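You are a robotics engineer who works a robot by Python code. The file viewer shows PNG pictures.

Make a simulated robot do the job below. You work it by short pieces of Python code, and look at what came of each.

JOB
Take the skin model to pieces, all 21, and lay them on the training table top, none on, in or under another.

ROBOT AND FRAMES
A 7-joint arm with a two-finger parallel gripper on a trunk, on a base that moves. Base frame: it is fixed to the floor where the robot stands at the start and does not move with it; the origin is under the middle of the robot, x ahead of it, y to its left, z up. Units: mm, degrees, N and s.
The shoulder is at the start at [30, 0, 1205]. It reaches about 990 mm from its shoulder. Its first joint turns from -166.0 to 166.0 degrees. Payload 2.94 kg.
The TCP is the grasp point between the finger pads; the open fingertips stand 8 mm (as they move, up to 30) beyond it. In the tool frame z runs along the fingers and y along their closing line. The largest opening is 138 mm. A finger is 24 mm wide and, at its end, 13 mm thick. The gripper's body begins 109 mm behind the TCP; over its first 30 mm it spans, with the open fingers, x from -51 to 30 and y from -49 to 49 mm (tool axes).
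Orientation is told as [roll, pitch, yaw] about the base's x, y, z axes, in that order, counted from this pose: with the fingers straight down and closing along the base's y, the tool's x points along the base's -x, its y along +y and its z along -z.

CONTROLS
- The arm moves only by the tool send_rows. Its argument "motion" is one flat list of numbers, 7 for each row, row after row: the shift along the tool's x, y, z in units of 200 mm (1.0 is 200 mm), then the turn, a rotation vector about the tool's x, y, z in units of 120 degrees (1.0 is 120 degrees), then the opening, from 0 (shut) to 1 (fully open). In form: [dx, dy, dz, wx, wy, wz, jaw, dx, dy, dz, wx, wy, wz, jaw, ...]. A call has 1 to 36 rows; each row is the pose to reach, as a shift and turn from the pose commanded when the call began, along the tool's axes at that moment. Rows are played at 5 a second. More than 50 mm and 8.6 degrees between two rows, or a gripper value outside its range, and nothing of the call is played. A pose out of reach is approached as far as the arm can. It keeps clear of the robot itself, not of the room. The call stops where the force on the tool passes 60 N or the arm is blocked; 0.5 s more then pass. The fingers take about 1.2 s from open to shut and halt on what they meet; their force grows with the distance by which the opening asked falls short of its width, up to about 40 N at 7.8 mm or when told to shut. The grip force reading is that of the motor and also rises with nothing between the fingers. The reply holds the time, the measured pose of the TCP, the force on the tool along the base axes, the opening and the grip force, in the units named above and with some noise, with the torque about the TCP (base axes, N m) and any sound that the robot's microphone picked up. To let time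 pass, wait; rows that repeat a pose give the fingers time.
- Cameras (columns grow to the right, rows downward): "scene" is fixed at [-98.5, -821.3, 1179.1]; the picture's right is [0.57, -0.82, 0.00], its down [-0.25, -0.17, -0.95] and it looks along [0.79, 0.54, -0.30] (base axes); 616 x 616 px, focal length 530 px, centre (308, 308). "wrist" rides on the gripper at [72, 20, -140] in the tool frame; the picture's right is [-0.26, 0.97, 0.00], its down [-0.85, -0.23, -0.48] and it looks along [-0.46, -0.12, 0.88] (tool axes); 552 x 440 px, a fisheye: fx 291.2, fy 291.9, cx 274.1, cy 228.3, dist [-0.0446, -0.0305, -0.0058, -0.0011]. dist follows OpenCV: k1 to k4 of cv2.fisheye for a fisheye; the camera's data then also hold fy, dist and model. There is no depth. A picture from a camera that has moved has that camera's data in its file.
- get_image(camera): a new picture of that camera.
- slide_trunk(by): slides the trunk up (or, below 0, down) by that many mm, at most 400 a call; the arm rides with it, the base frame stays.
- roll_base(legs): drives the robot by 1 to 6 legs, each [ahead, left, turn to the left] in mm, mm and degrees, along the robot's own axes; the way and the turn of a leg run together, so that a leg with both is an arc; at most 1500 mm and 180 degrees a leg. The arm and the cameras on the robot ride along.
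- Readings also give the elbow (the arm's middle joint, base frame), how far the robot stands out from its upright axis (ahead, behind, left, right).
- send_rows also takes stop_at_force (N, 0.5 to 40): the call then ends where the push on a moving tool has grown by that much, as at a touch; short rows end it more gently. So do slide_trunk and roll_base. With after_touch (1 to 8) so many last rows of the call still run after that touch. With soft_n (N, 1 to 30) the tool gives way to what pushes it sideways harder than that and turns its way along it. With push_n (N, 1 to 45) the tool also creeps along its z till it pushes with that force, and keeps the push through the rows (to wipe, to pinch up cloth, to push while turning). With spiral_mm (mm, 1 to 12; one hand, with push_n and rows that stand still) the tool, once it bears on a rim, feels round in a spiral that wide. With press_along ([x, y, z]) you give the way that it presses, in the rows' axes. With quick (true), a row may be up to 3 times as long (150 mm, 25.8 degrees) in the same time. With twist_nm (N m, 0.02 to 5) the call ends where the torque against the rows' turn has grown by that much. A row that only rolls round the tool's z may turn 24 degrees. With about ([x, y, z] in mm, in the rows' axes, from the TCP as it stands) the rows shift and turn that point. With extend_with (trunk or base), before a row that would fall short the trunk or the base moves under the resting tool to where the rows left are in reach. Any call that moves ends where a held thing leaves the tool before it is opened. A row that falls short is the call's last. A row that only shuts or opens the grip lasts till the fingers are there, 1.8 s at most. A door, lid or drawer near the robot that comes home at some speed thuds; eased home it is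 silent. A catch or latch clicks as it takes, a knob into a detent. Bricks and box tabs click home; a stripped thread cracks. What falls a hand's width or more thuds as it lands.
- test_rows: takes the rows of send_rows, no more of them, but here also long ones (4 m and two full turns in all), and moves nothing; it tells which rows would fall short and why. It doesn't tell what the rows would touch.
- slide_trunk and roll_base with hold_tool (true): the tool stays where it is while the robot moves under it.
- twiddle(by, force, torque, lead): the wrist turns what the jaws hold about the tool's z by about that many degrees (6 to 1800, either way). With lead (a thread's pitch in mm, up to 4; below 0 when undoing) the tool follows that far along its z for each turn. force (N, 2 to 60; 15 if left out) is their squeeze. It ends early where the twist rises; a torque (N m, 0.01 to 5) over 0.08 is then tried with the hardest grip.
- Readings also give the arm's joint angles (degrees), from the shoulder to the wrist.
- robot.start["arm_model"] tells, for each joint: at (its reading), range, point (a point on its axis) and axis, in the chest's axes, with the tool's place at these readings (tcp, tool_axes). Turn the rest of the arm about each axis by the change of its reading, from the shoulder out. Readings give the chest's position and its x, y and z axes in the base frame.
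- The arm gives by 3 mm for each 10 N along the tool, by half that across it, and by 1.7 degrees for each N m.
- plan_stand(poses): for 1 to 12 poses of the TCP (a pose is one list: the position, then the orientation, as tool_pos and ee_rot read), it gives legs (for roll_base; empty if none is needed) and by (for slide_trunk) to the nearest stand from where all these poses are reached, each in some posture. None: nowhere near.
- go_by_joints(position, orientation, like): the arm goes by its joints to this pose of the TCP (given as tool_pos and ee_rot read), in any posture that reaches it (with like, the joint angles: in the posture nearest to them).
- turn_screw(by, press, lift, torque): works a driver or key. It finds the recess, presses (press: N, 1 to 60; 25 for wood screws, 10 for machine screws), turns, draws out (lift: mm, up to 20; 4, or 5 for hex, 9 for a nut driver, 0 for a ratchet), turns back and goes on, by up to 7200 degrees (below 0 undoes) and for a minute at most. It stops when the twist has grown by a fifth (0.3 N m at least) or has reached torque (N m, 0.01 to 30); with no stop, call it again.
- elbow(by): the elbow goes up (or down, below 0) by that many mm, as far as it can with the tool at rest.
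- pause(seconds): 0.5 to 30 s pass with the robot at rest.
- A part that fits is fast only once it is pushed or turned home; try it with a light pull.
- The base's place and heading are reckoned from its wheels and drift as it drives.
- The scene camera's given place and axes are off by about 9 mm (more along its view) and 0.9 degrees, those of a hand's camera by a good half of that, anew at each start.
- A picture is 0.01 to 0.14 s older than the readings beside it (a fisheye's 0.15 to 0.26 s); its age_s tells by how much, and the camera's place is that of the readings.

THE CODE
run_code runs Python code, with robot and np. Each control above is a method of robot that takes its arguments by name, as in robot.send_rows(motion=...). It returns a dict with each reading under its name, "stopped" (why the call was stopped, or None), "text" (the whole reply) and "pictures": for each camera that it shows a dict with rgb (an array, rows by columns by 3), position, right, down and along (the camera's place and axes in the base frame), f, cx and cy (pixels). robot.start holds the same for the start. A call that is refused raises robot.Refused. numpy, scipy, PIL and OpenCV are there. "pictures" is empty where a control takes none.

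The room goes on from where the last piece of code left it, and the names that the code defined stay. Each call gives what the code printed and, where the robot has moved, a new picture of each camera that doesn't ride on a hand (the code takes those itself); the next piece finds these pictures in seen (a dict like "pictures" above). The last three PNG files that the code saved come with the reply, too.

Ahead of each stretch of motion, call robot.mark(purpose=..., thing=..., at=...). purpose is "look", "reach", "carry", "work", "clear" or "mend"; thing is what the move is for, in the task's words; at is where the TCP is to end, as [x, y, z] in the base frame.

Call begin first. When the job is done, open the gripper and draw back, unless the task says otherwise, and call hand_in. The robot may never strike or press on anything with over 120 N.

Request:
begin()

```text
The code runs in /workdir/runs/start0.
clock: 0.0
tool_pos: [278.7, -330.9, 1222.6]
ee_rot: [0.1, 0.0, 0.1]
force: [0.0, 0.3, -0.6]
torque: [-0.03, 0.0, 0.01]
opening: 138.2
grasp_force: 0.0
joint angles: [59.2, 5.4, 6.6, 100.7, -0.7, 73.9, -52.4]
elbow: [64.8, -54.0, 1561.6]
trunk travel left (down, up): [-426.0, 28.0]
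robot x, y, heading: [-2.7, -1.8, 0.1]
stands out: [330.0, 283.0, 283.0, 423.0]
chest position: [-0.2, -0.7, 1205.5]
chest axes: [[1.0, 0.0, 0.0], [0.0, 1.0, 0.0], [0.0, 0.0, 1.0]]
at 0 s; pictures: scene
```

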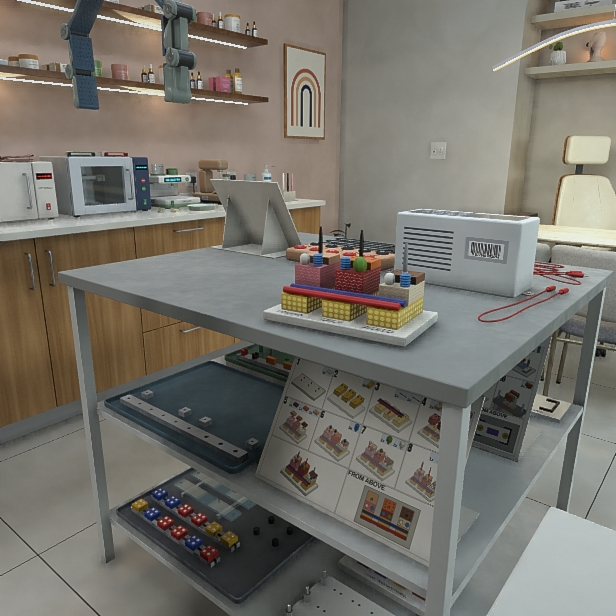

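```python
from PIL import Image
import cv2, json
print({k:v for k,v in robot.start.items() if k not in('pictures',)})
s=robot.get_image(camera='scene'); 
print(s.keys())
ps=s['pictures']['scene']; print({k:v for k,v in ps.items() if k!='rgb'})
w=robot.get_image(camera='wrist'); pw=w['pictures']['wrist']; print({k:v for k,v in pw.items() if k!='rgb'})
Image.fromarray(ps['rgb'][200:370,240:460]).resize((1320,1020),Image.LANCZOS).save('a.png')
Image.fromarray(ps['rgb'][340:570,240:470]).resize((1150,1150),Image.LANCZOS).save('b.png')
Image.fromarray(pw['rgb']).resize((1104,880),Image.LANCZOS).save('c.png')
```

```text
{'stopped': None, 'text': 'clock: 0.0\ntool_pos: [278.7, -330.9, 1222.6]\nee_rot: [0.1, 0.0, 0.1]\nforce: [0.0, 0.3, -0.6]\ntorque: [-0.03, 0.0, 0.01]\nopening: 138.2\ngrasp_force: 0.0\njoint angles: [59.2, 5.4, 6.6, 100.7, -0.7, 73.9, -52.4]\nelbow: [64.8, -54.0, 1561.6]\ntrunk travel left (down, up): [-426.0, 28.0]\nrobot x, y, heading: [-2.7, -1.8, 0.1]\nstands out: [330.0, 283.0, 283.0, 423.0]\nchest position: [-0.2, -0.7, 1205.5]\nchest axes: [[1.0, 0.0, 0.0], [0.0, 1.0, 0.0], [0.0, 0.0, 1.0]]', 'clock': 0.0, 'tool_pos': [278.7, -330.9, 1222.6], 'ee_rot': [0.1, 0.0, 0.1], 'force': [0.0, 0.3, -0.6], 'torque': [-0.03, 0.0, 0.01], 'opening': 138.2, 'grasp_force': 0.0, 'joint angles': [59.2, 5.4, 6.6, 100.7, -0.7, 73.9, -52.4], 'elbow': [64.8, -54.0, 1561.6], 'trunk travel left (down, up)': [-426.0, 28.0], 'robot x, y, heading': [-2.7, -1.8, 0.1], 'stands out': [330.0, 283.0, 283.0, 423.0], 'chest position': [-0.2, -0.7, 1205.5], 'chest axes': [[1.0, 0.0, 0.0], [0.0, 1.0, 0.0], [0.0, 0.0, 1.0]], 'arm_model': {'at': [59.17, 5.44, 6.64, 100.72, -0.65, 73.88, -52.38], 'range': [[-164.0, 164.0], [-84.0, 118.0], [-147.0, 147.0], [2.0, 147.0], [-164.0, 164.0], [-115.0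, 115.0], [-172.0, 172.0]], 'point': [[30.0, 0.0, -140.0], [30.0, 0.0, 0.0], [35.3, -8.8, 107.5], [68.2, -56.3, 355.2], [139.4, -149.3, 356.9], [279.0, -330.4, 290.8], [279.0, -330.4, 220.8]], 'axis': [[0.0, 0.0, -1.0], [0.8587, 0.5125, 0.0], [0.0486, -0.0814, 0.9955], [0.7939, 0.6079, 0.011], [0.5865, -0.7609, -0.2777], [0.792, 0.6105, 0.0], [0.0, 0.0, -1.0]], 'slides': [False, False, False, False, False, False, False], 'tcp': [279.0, -330.4, 18.8], 'tool_axes': [[-1.0, 0.0, 0.0], [0.0, 1.0, 0.0], [0.0, 0.0, -1.0]]}}
dict_keys(['stopped', 'text', 'taken', 'pictures'])
{'position': array([ -98.5, -821.3, 1179.1]), 'right': array([ 0.5676, -0.8233,  0.    ]), 'down': array([-0.2452, -0.169 , -0.9546]), 'along': array([ 0.7859,  0.5419, -0.2978]), 'f': 529.5, 'cx': 308.0, 'cy': 308.0, 'age_s': 0.076}
{'position': array([ 204.4, -310.6, 1365.4]), 'right': array([ 2.641e-01,  9.645e-01, -4.000e-04]), 'down': array([ 0.8478, -0.2319,  0.477 ]), 'along': array([ 0.46  , -0.1263, -0.8789]), 'f': 291.2, 'cx': 274.1, 'cy': 228.3, 'fy': 291.9, 'dist': array([-0.0446, -0.0305, -0.0058, -0.0011]), 'model': 'fisheye', 'age_s': 0.19}
at 0 s; pictures: a.png, b.png, c.png
```

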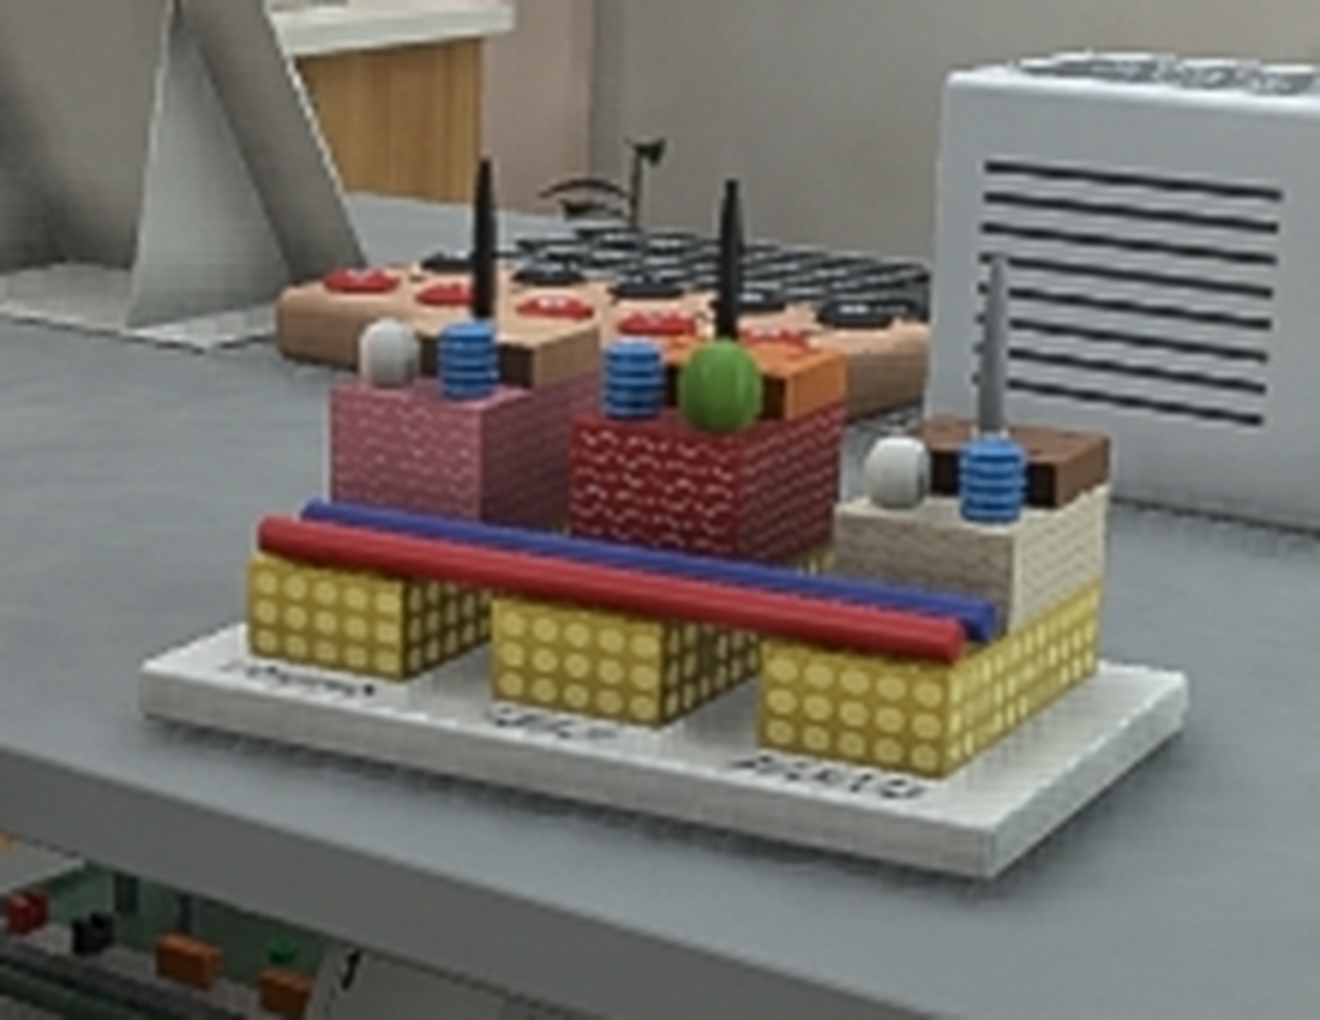

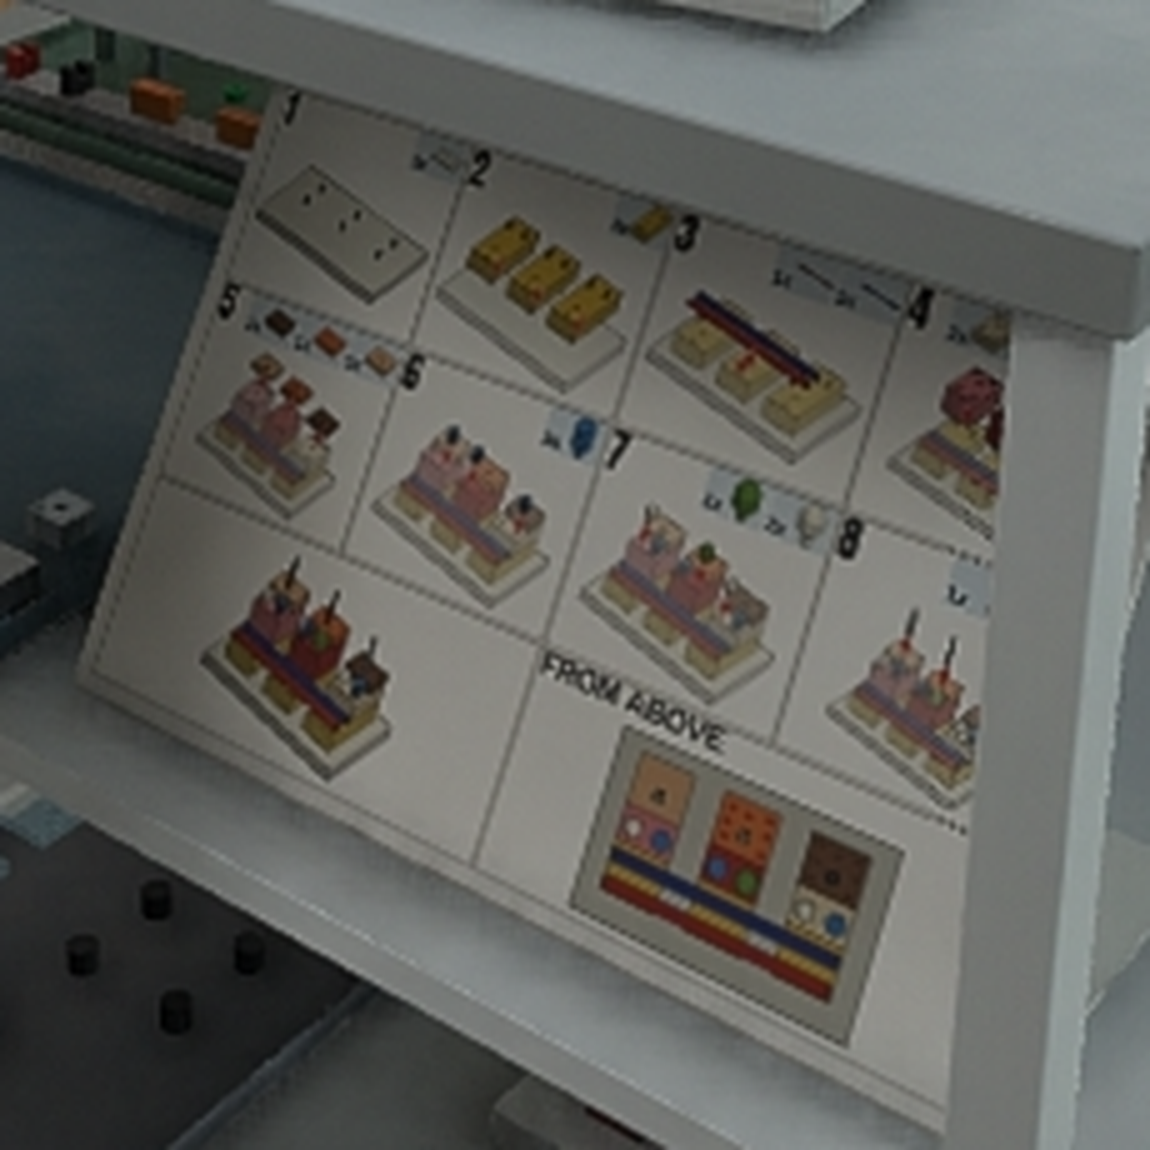

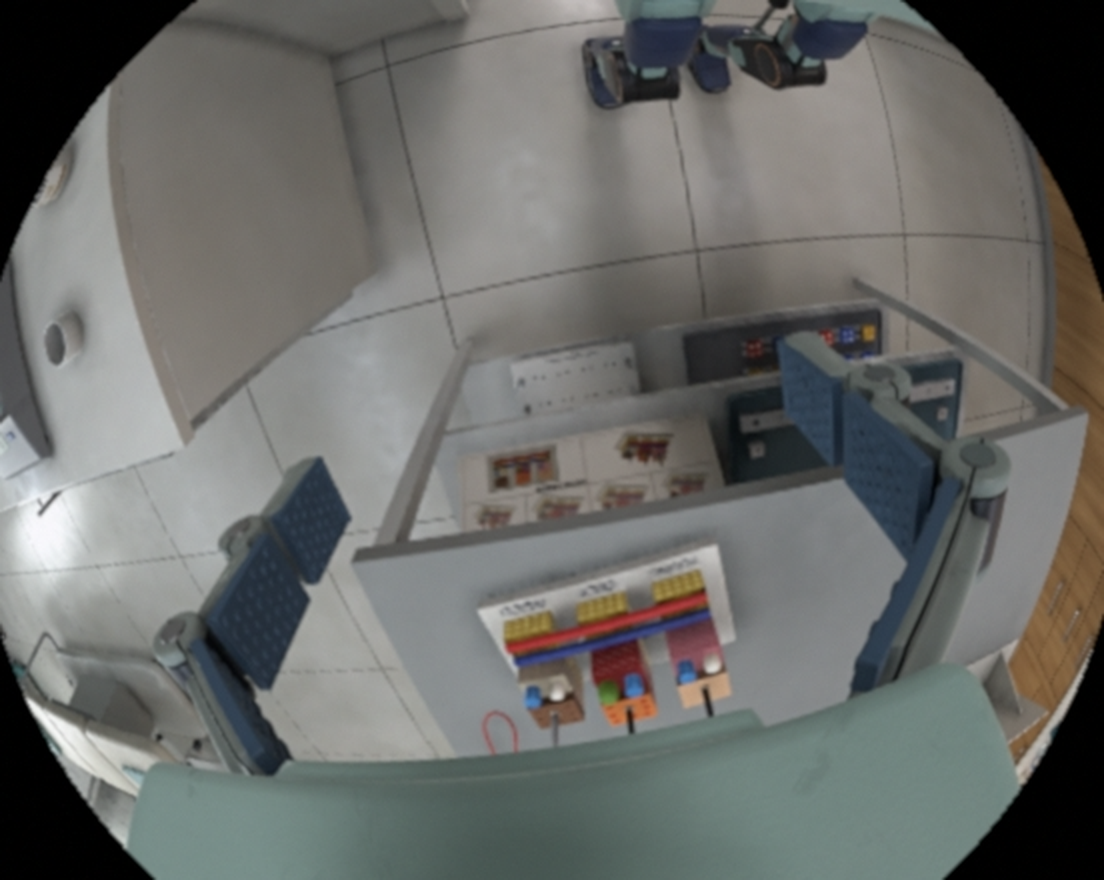

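```python
from scipy.spatial.transform import Rotation as Rot
def grab(cam,n=6):
    ims=[]
    for i in range(n):
        p=robot.get_image(camera=cam)['pictures'][cam]; ims.append(p['rgb'].astype(float))
    p=dict(p); p['rgb']=np.clip(np.mean(ims,0),0,255).astype(np.uint8); return p
def camR(p): return np.array([p['right'],p['down'],p['along']],float).T
def ray(p,u,v):
    if p.get('model')=='fisheye':
        K=np.array([[p['f'],0,p['cx']],[0,p['fy'],p['cy']],[0,0,1.]])
        xy=cv2.fisheye.undistortPoints(np.array([[[u,v]]],float),K,np.array(p['dist'],float))[0,0]
    else: xy=[(u-p['cx'])/p['f'],(v-p['cy'])/p['f']]
    d=camR(p)@np.array([xy[0],xy[1],1.]); return np.array(p['position'],float),d/np.linalg.norm(d)
def proj(p,X):
    X=np.atleast_2d(np.array(X,float)); c=(X-np.array(p['position']))@camR(p)
    if p.get('model')=='fisheye':
        r=np.hypot(c[:,0],c[:,1]); th=np.arctan2(r,c[:,2]); k=p['dist']
        td=th*(1+k[0]*th**2+k[1]*th**4+k[2]*th**6+k[3]*th**8); s=td/np.maximum(r,1e-9)
        return np.c_[p['cx']+p['f']*c[:,0]*s,p['cy']+p['fy']*c[:,1]*s]
    return np.c_[p['cx']+p['f']*c[:,0]/c[:,2],p['cy']+p['f']*c[:,1]/c[:,2]]
def onz(p,u,v,z):
    o,d=ray(p,u,v); return o+d*(z-o[2])/d[2]
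def tri(obs):
    A=np.zeros((3,3));b=np.zeros(3);rs=[ray(*o) for o in obs]
    for o,d in rs:
        M=np.eye(3)-np.outer(d,d);A+=M;b+=M@o
    X=np.linalg.solve(A,b); return X,[float(np.linalg.norm(np.cross(X-o,d))) for o,d in rs]
from PIL import ImageDraw
def crop(p,x0,y0,x1,y1,s,name,grid=10,pts=None,lines=None,gamma=1):
    a=p['rgb'][y0:y1,x0:x1]
    if gamma!=1: a=(255*(a/255.)**gamma).astype(np.uint8)
    im=Image.fromarray(a).resize((a.shape[1]*s,a.shape[0]*s),Image.BICUBIC); d=ImageDraw.Draw(im)
    T=lambda u,v:((u-x0+.5)*s,(v-y0+.5)*s)
    if grid:
        for u in range(-(-x0//grid)*grid,x1,grid):
            x=T(u,0)[0]; d.line([(x,0),(x,8)],fill=(255,255,0)); d.text((x-8,10),str(u),fill=(255,255,0))
            for v in range(-(-y0//grid)*grid,y1,grid):
                y=T(0,v)[1]; d.ellipse([x-1,y-1,x+1,y+1],fill=(0,255,255))
        for v in range(-(-y0//grid)*grid,y1,grid):
            y=T(0,v)[1]; d.line([(0,y),(8,y)],fill=(255,255,0)); d.text((10,y-5),str(v),fill=(255,255,0))
    if pts is not None:
        for u,v in pts:
            x,y=T(u,v); d.line([(x-5,y),(x+5,y)],fill=(0,255,0)); d.line([(x,y-5),(x,y+5)],fill=(0,255,0))
    if lines is not None:
        for L in lines: d.line([T(*q) for q in L],fill=(0,255,0))
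    im.save(name)
np.set_printoptions(precision=1,suppress=True)
S0=grab('scene',12); W0=grab('wrist',12)
crop(S0,255,215,445,355,7,'a.png')
crop(W0,225,260,385,375,8,'b.png')
crop(S0,255,350,450,555,6,'c.png',grid=0,gamma=0.6)
print(tri([(S0,467,389),(W0,177,281)]), tri([(S0,58,272),(W0,544,207)]))
print(robot.get_image(camera='scene')['text'])
```

```text
(array([ 538.6, -633.8,  869.9]), [1.561544863580999, 1.561544863580814]) (array([626.9, 469.3, 861.3]), [6.076451862873574, 6.076451862873582])
taken
at 0 s; pictures: a.png, b.png, c.png
```

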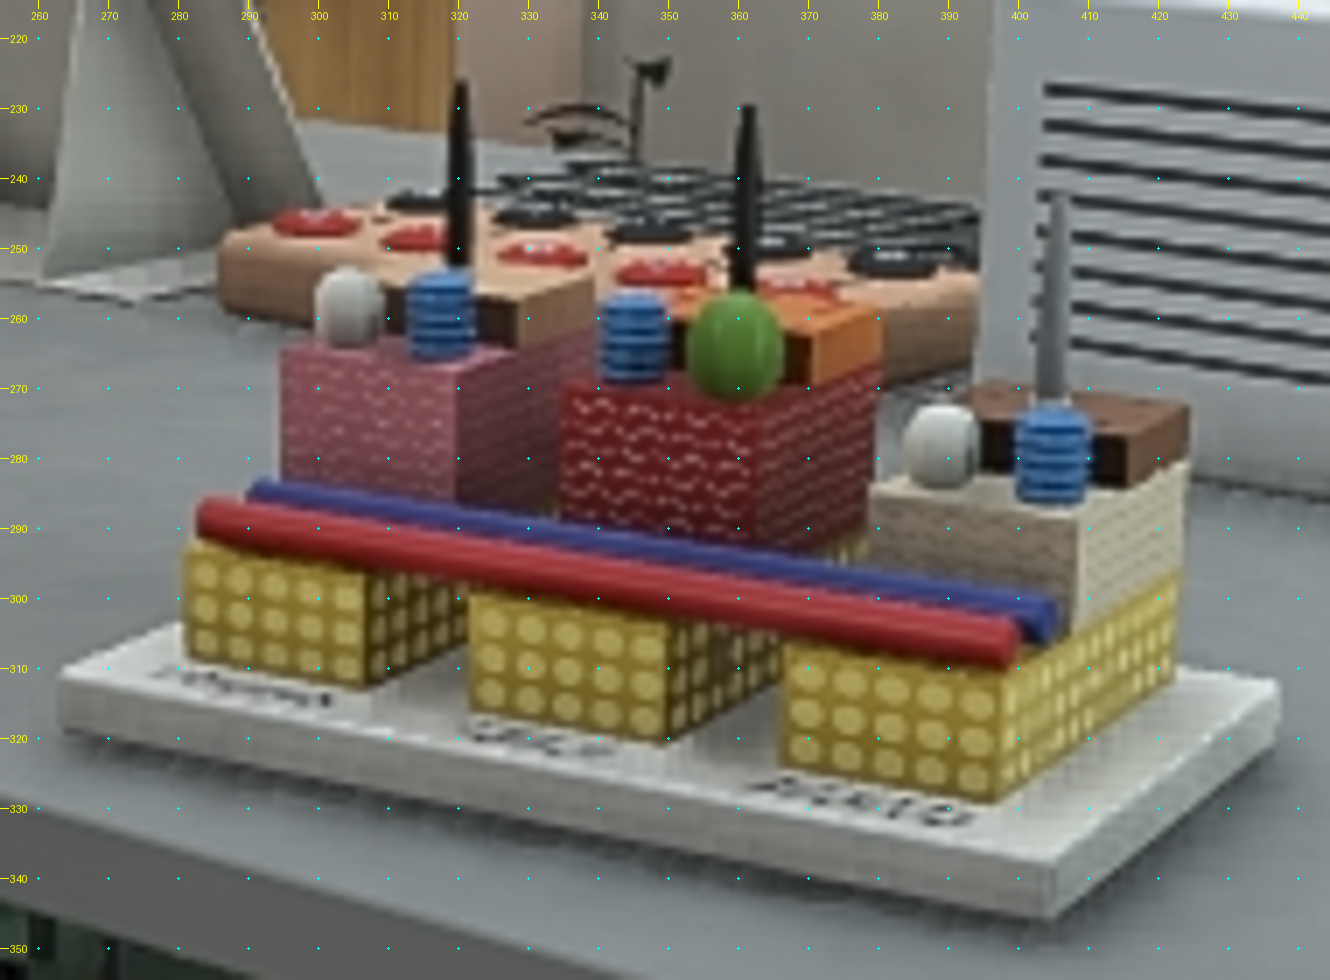

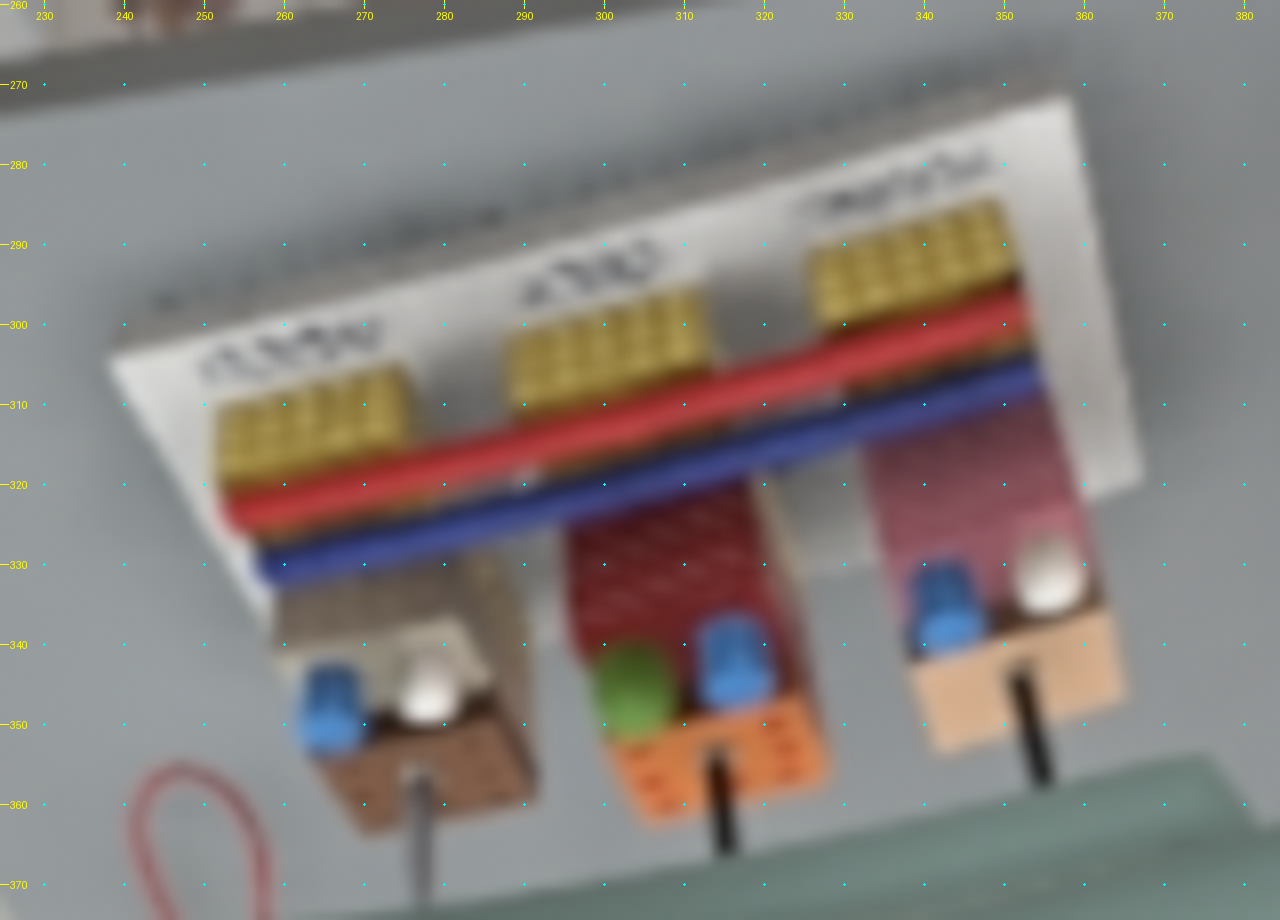

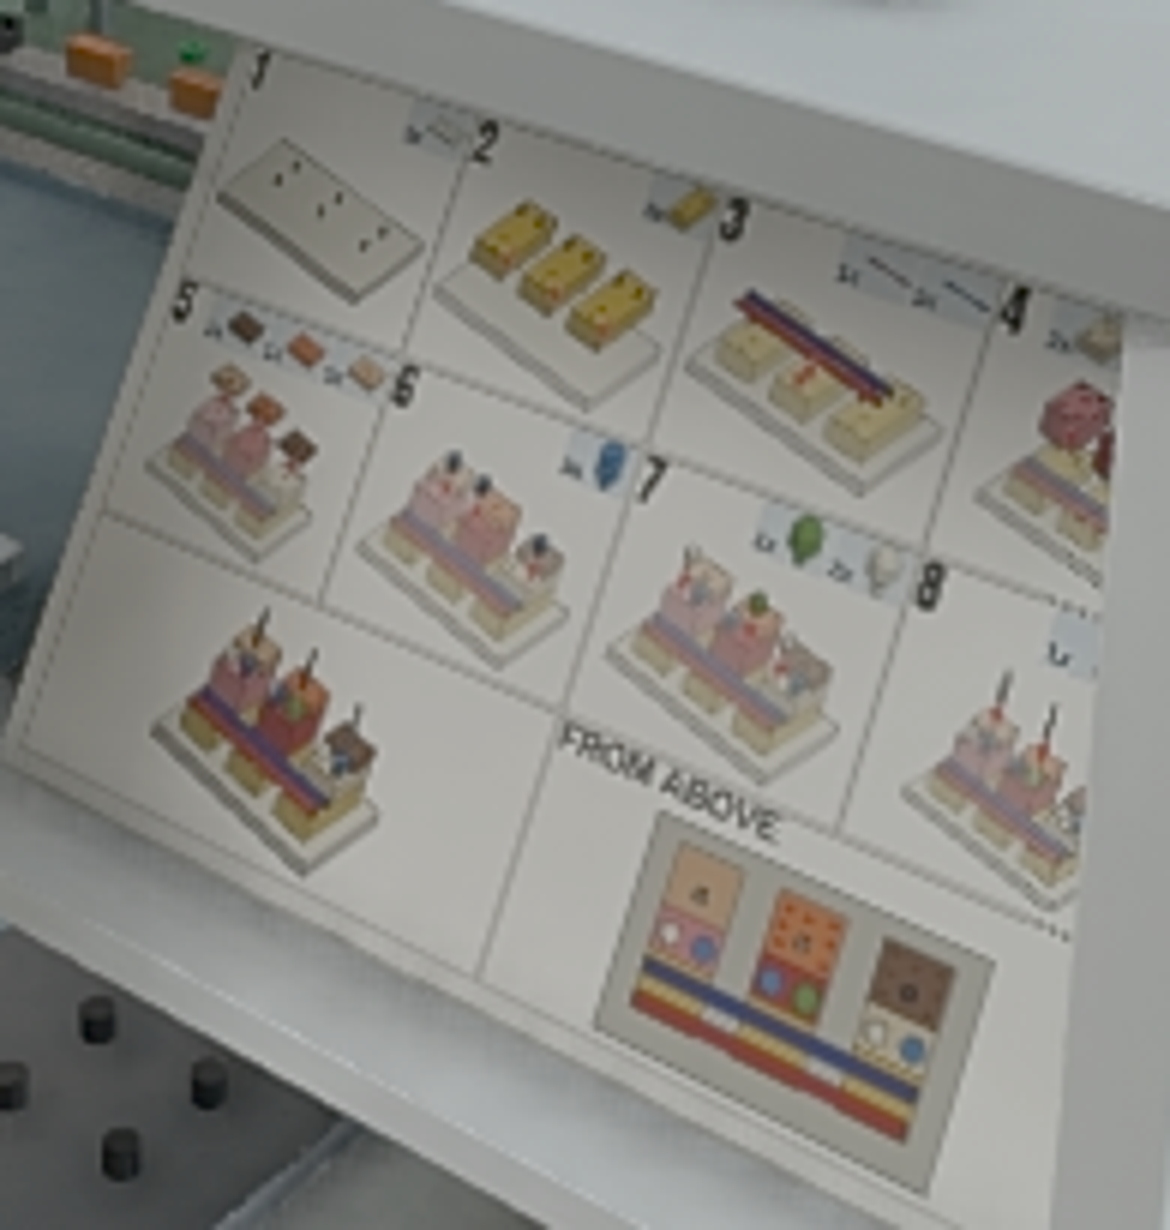

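```python
pairs={'baseFL':((263,310.5),(358.3,271.5)),'baseFR':((404.5,338),(238,304.7)),
'fat1FLb':((281,308.7),(349.5,284.2)),'fat3FRb':((396.7,329.3),(251.5,310)),
'w1':((304.3,258),(355.5,331.5)),'b1top':((317.5,253.7),(343.5,337.5)),'b2top':((345,257),(316.7,345)),'g':((359.5,264),(303.8,346)),'w3':((389,278),(278,346)),'b3top':((405,273),(266,351)),
'e1FR':((328.5,257.5),(338,342)),'e1BR':((339.5,253),(341.5,353.5)),'e2FR':((370.7,262),(300.5,352.5)),'e2BR':((380.5,258),(305,363)),'e3FR':((415.5,277),(263.5,354.5)),'e3BR':((424.3,272),(270,364))}
for k,(a,b) in pairs.items(): print(k,*tri([(S0,*a),(W0,*b)]))
for k,q in {'baseBR':(437.5,312)}.items(): print(k,onz(S0,*q,882))
for k,q in {'tFL':(58,272),'tFR':(467,389),'tBR':(612,272),'stand1':(212,248),'stand2':(274,258),'board':(287,259),'box1':(395,281),'box2':(515,298),'wire':(479,319)}.items(): print(k,onz(S0,*q,868))
crop(S0,40,160,616,420,2,'a.png',grid=40)
```

```text
baseFL [ 603.7 -235.8  889. ] [2.5717000896315425, 2.5717000896316007]
baseFR [ 618.9 -508.2  890.9] [0.21770010859520786, 0.21770010859510383]
fat1FLb [ 630.1 -258.1  890.3] [1.0976996235341308, 1.0976996235340772]
fat3FRb [ 641.1 -483.6  893.2] [0.5878143685831912, 0.5878143685832685]
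w1 [ 691.8 -267.4  974.7] [0.7486562507774094, 0.7486562507774598]
b1top [ 691.  -295.8  985.2] [2.252519134002803, 2.252519134002752]
b2top [ 693.9 -353.1  986. ] [1.1859553640954574, 1.1859553640953169]
g [ 699.  -380.7  976.7] [0.15262597792060625, 0.15262597792070956]
w3 [ 702.2 -437.7  959.8] [0.977443525594157, 0.977443525594463]
b3top [ 701.6 -465.6  971.2] [0.727195014155879, 0.7271950141558783]
e1FR [ 711.1 -308.   977. ] [0.9480412632830166, 0.948041263282938]
e1BR [ 756.2 -304.7  977.9] [0.4159901476780211, 0.4159901476779132]
e2FR [ 718.8 -392.   978.1] [0.22542555618972407, 0.22542555618996543]
e2BR [ 762.1 -389.9  978.2] [0.7915817810504081, 0.7915817810504576]
e3FR [ 721.9 -477.1  962.9] [0.7296407299248091, 0.7296407299247297]
e3BR [ 765.6 -474.4  962.4] [0.3432211752209665, 0.34322117522103646]
baseBR [ 800.4 -490.8  882. ]
tFL [615.6 437.1 868. ]
tFR [ 545.6 -632.9  868. ]
tBR [1408.9 -713.5  868. ]
stand1 [1067.6  344.   868. ]
stand2 [1059.    93.6  868. ]
board [1069.    55.3  868. ]
box1 [1015.  -302.8  868. ]
box2 [1027.3 -573.1  868. ]
wire [ 845.8 -554.4  868. ]
at 0 s; pictures: a.png
```

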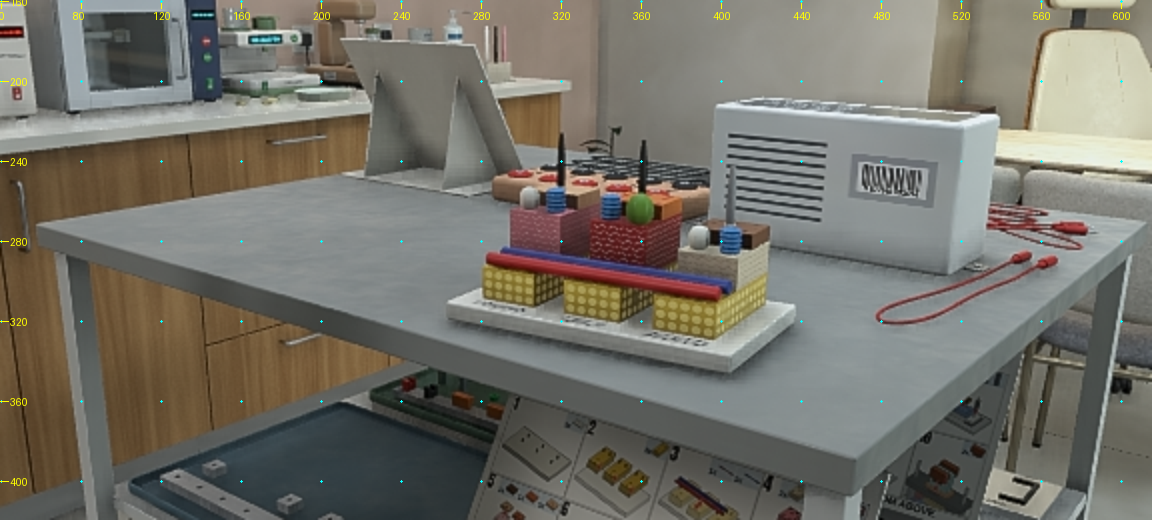

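```python
print(tri([(S0,551,507),(W0,93,221)]))
for i in range(4):
    p=robot.get_image(camera='wrist')['pictures']['wrist']; print(p['position'],np.round(p['along'],4).tolist())
print(robot.plan_stand(poses=[[745,-450,990,0,0,3],[690,-450,930,0,0,3],[820,30,930,0,0,0],[800,120,920,0,0,0]]))
crop(S0,40,0,220,130,6,'a.png')
```

```text
(array([ 338.5, -773. ,  874.6]), [3.750977573198528, 3.750977573198478])
[ 204.4 -310.6 1365.4] [0.46, -0.1263, -0.8789]
[ 204.4 -310.6 1365.4] [0.46, -0.1263, -0.8789]
[ 204.4 -310.6 1365.4] [0.46, -0.1263, -0.8789]
[ 204.4 -310.6 1365.4] [0.46, -0.1263, -0.8789]
{'stopped': None, 'text': 'legs: [[300.0, -75.0, 0.0]]\nby: 0.0', 'legs': [[300.0, -75.0, 0.0]], 'by': 0.0, 'pictures': {}}
at 0 s; pictures: scene, a.png
```

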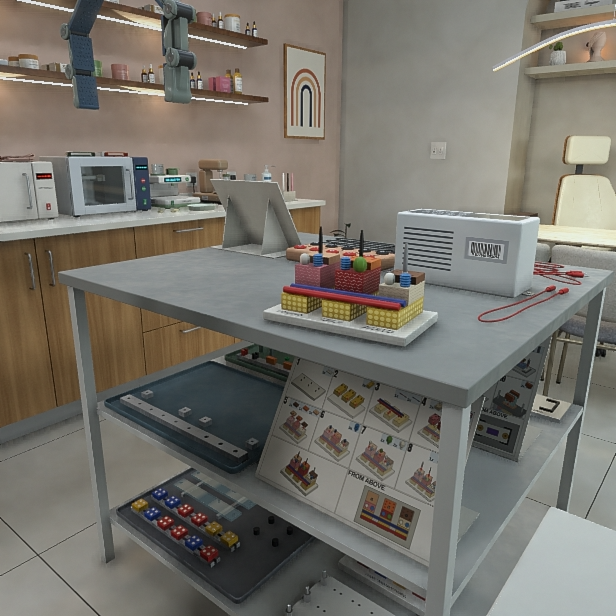

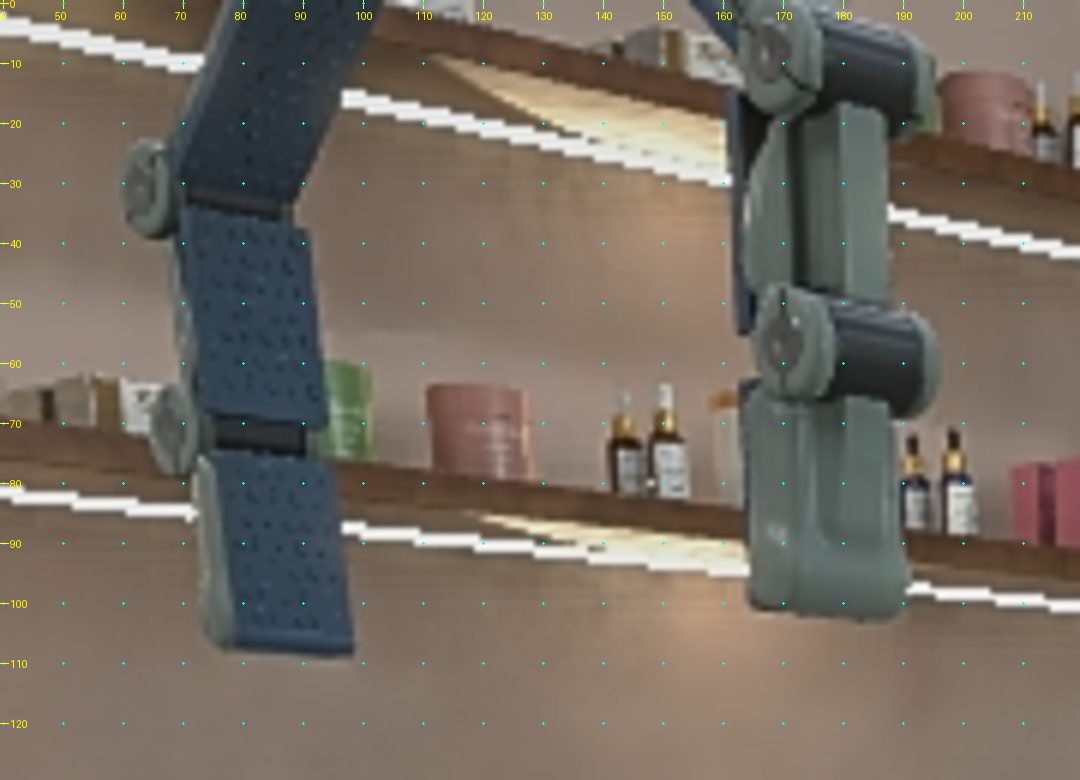

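```python
from scipy.spatial.transform import Slerp
R0=np.diag([-1.,1,-1])
def Rrpy(e): return Rot.from_euler('xyz',e,degrees=True).as_matrix()@R0
def rpy(R): return Rot.from_matrix(R@R0.T).as_euler('xyz',degrees=True)
def Rx(a): return Rot.from_euler('x',a,degrees=True).as_matrix()
def Ry(a): return Rot.from_euler('y',a,degrees=True).as_matrix()
def Rz(a): return Rot.from_euler('z',a,degrees=True).as_matrix()
ST={'p':np.array(robot.start['tool_pos']),'R':Rrpy(robot.start['ee_rot']),'j':138.,'r':robot.start}
def row(p,R,j,p0=None,Rb=None):
    p0=ST['p'] if p0 is None else p0; Rb=ST['R'] if Rb is None else Rb
    return list(Rb.T@(np.array(p)-p0)/200)+list(Rot.from_matrix(Rb.T@R).as_rotvec(degrees=True)/120)+[float(np.clip(j/138.,0,1))]
for d in (600,650,680,700,720):
    print(d,robot.test_rows(motion=row([30+d,0,930],R0,138))['text'])
print(onz(W0,305,53,0),onz(W0,385,43,0),onz(W0,355,45,0))
```

```text
600 every row is in reach
650 every row is in reach
680 every row is in reach
700 every row is in reach
720 would fall short: row 1 (row 1: the arm is stretched; short by 10.0 mm and 0.0 degrees; no clear posture reaches the last pose from here; it does with the base 100.0 mm ahead and 0.0 to the left; it does with the tool turned by [0.0, -15.0, 0.0] degrees about the base axes; with extend_with the robot looks for a place from which the rows are in reach)
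[  83.5 -132.4    0. ] [ 83.3 275.5   0. ] [ 81.4 114.3   0. ]
at 0 s; pictures: scene
```

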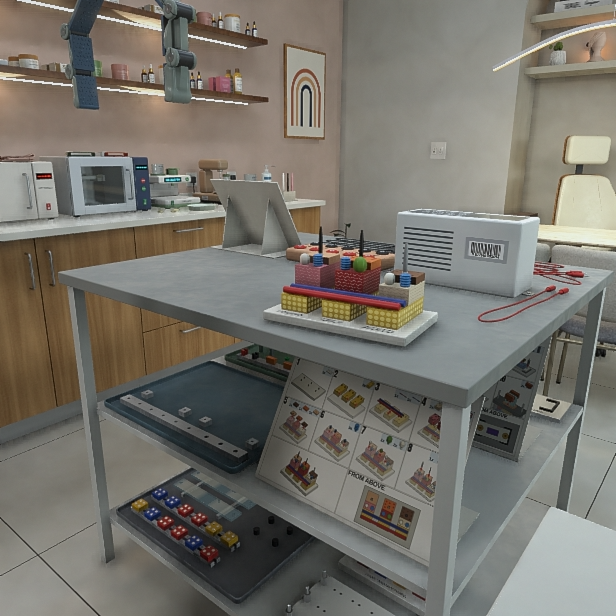

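```python
robot.mark(purpose='reach',thing='skin model',at=[535,-460,1222])
r=robot.roll_base(legs=[[255,-130,0]]); print(r['text'])
W1=grab('wrist',8); print(W1['position'])
crop(W1,0,0,552,440,2,'a.png',grid=40)
```

```text
clock: 2.2
tool_pos: [538.6, -459.4, 1223.6]
ee_rot: [0.0, 0.0, 0.2]
force: [-0.2, -0.2, 0.3]
torque: [0.0, 0.0, 0.04]
opening: 138.2
grasp_force: 0.0
joint angles: [59.2, 5.4, 6.6, 100.7, -0.7, 73.9, -52.4]
elbow: [326.4, -184.6, 1560.4]
trunk travel left (down, up): [-426.0, 28.0]
robot x, y, heading: [257.9, -128.0, 0.6]
stands out: [330.0, 283.0, 283.0, 423.0]
chest position: [258.9, -129.9, 1205.0]
chest axes: [[1.0, 0.004, -0.0002], [-0.004, 1.0, 0.0001], [0.0002, -0.0001, 1.0]]
[ 464.2 -439.2 1366. ]
at 2 s; pictures: scene, a.png
```

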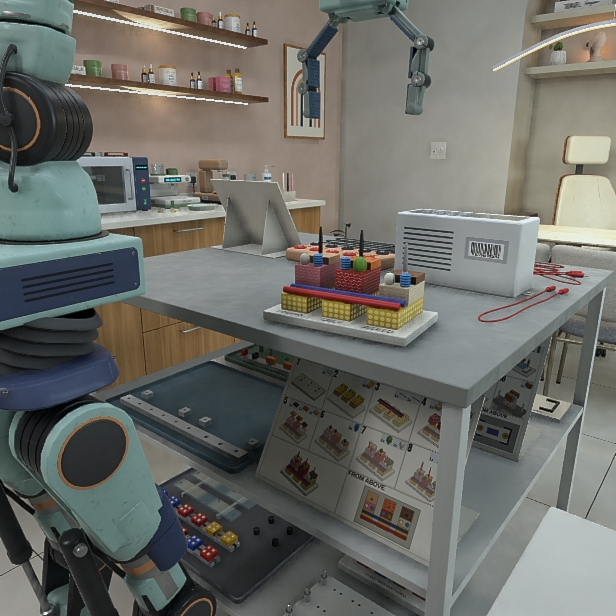

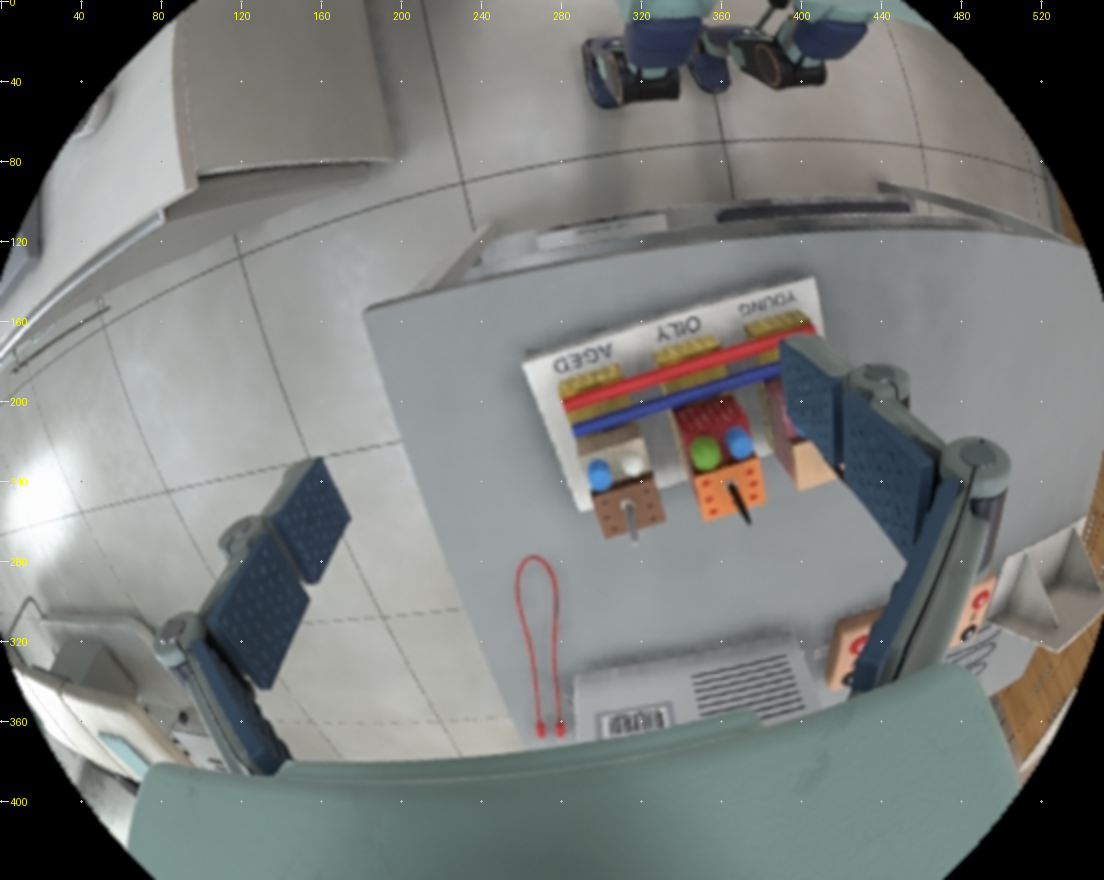

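```python
LOG=[]
def upd(r):
    ST['p']=np.array(r['tool_pos'],float); ST['R']=Rrpy(r['ee_rot']); ST['r']=r; LOG.append(r)
def brief(r):
    extra=[l for l in r['text'].split('\n') if not l.startswith(('clock','tool_pos','ee_rot','force:','torque:','opening','grasp_force','joint','elbow','trunk','robot x','stands','chest'))]
    print('t',r['clock'],'p',r['tool_pos'],'e',r['ee_rot'],'F',r['force'],'T',r['torque'],'open',r['opening'],'g',r['grasp_force'],'stop',r['stopped'],extra)
upd(r)
def ang(Ra,Rb): return np.degrees(Rot.from_matrix(Ra.T@Rb).magnitude())
def plan(wps,win=0.4,wmax=40.):
    # wps: (p,R,jaw,speed)
    P=[ST['p']];Rs=[ST['R']];J=[ST['j']];T=[0.]
    for p,R,j,v in wps:
        p=P[-1] if p is None else np.array(p,float); R=Rs[-1] if R is None else R; j=J[-1] if j is None else j
        T.append(T[-1]+max(np.linalg.norm(p-P[-1])/v,ang(Rs[-1],R)/wmax,abs(j-J[-1])/100.,0.02)); P.append(p);Rs.append(R);J.append(j)
    P=np.array(P); sl=Slerp(T,Rot.from_matrix(Rs)); tot=T[-1]+win; n=int(np.ceil(tot/0.2)); out=[]
    for k in range(1,n+1):
        ts=np.clip(k*tot/n-np.linspace(0,win,21),0,T[-1])
        out.append((np.array([np.interp(ts,T,P[:,i]).mean() for i in range(3)]),sl(ts).mean().as_matrix(),np.interp(ts,T,J).mean()))
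    return out
def go(wps,win=0.4,test=False,**kw):
    tr=plan(wps,win); m=[x for q in tr for x in row(*q)]
    assert len(tr)<=36,len(tr)
    t=robot.test_rows(motion=m)['text']
    if test or 'every row' not in t:
        print(len(tr),t)
        if test: return
        raise RuntimeError('not in reach')
    r=robot.send_rows(motion=m,**kw); upd(r); ST['j']=tr[-1][2]; brief(r); return r
def jaw(j,n=1):
    r=robot.send_rows(motion=[0,0,0,0,0,0,j/138.]*n); upd(r); ST['j']=j; brief(r); return r
WS={}
def wshot(name,n=6):
    import time; time.sleep(0.3)
    p=grab('wrist',n); p['tp']=ST['p'].copy(); p['tR']=ST['R'].copy(); p['open']=ST['r']['opening']; WS[name]=p; return p
W1['tp']=ST['p'].copy(); W1['tR']=ST['R'].copy(); W1['open']=138.2; WS['W1']=W1
YAW=3.2
def Rside(t,yaw=None):  # closing along model x, fingers leaning toward +y by t degrees
    return Rz(YAW if yaw is None else yaw)@Rx(t)@Rz(90)@R0
print(Rside(-45))
go([([660,-310,1140],Rz(YAW)@Rx(-27)@Rz(55)@R0,70,220),([722,-215,1090],Rside(-45),40,220)],test=True)
robot.mark(purpose='reach',thing='skin model: hair of the young skin',at=[722,-215,1090])
r=go([([660,-310,1140],Rz(YAW)@Rx(-27)@Rz(55)@R0,70,220)])
print(r['pictures'].keys())
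W2=wshot('W2'); crop(W2,0,0,552,440,2,'a.png',grid=40)
```

```text
[[ 0.  -1.   0. ]
 [-0.7 -0.1 -0.7]
 [ 0.7 -0.  -0.7]]
15 every row is in reach
t 4.6 p [661.0, -308.9, 1141.4] e [-16.3, 22.2, 54.9] F [-1.2, 0.5, -1.0] T [0.01, 0.03, 0.0] open 70.1 g 0.0 stop None []
dict_keys([])
at 5 s; pictures: scene, a.png
```

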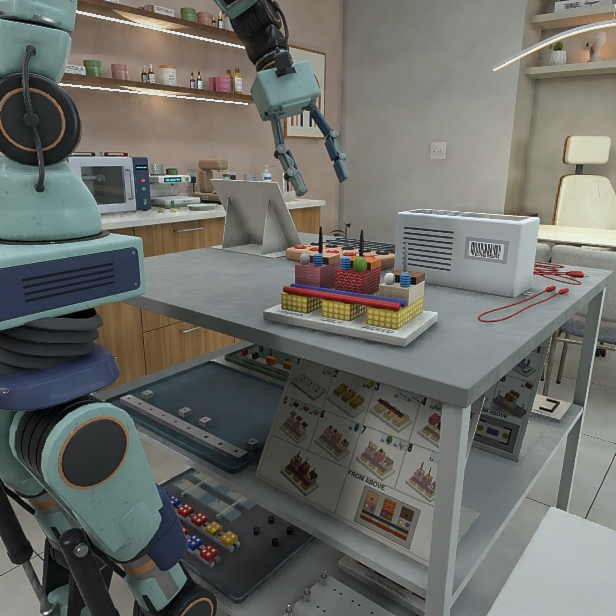

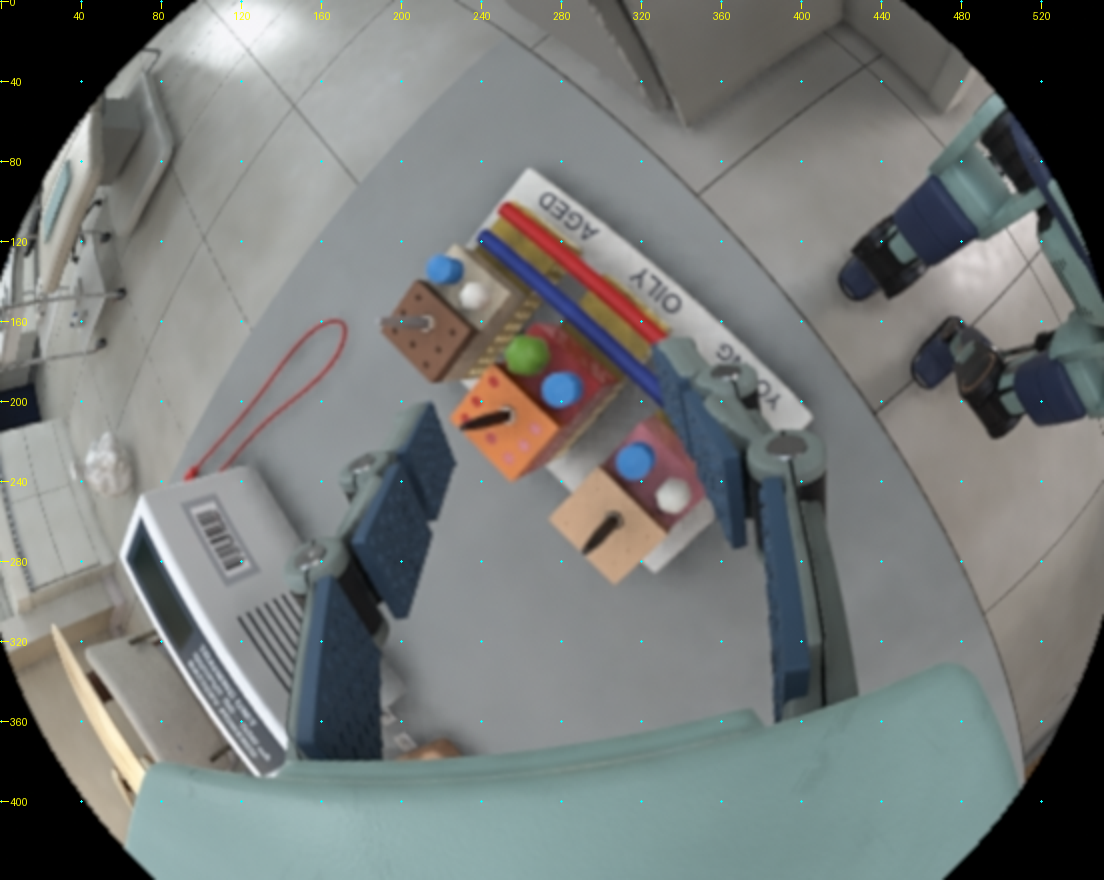

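```python
S2=grab('scene',6)
r=go([([726,-222,1075],Rside(-45),34,200)])
W3=wshot('W3'); S3=grab('scene',6)
crop(W2,180,75,420,300,5,'a.png',grid=10)
crop(W3,150,60,480,340,4,'b.png',grid=10)
crop(W1,250,130,425,280,7,'c.png',grid=10)
```

```text
t 6.5 p [724.2, -221.8, 1074.8] e [-0.7, 44.8, 92.9] F [0.1, 0.1, -0.3] T [0.03, -0.03, -0.01] open 33.0 g 0.0 stop None []
at 7 s; pictures: scene, a.png, b.png, c.png
```

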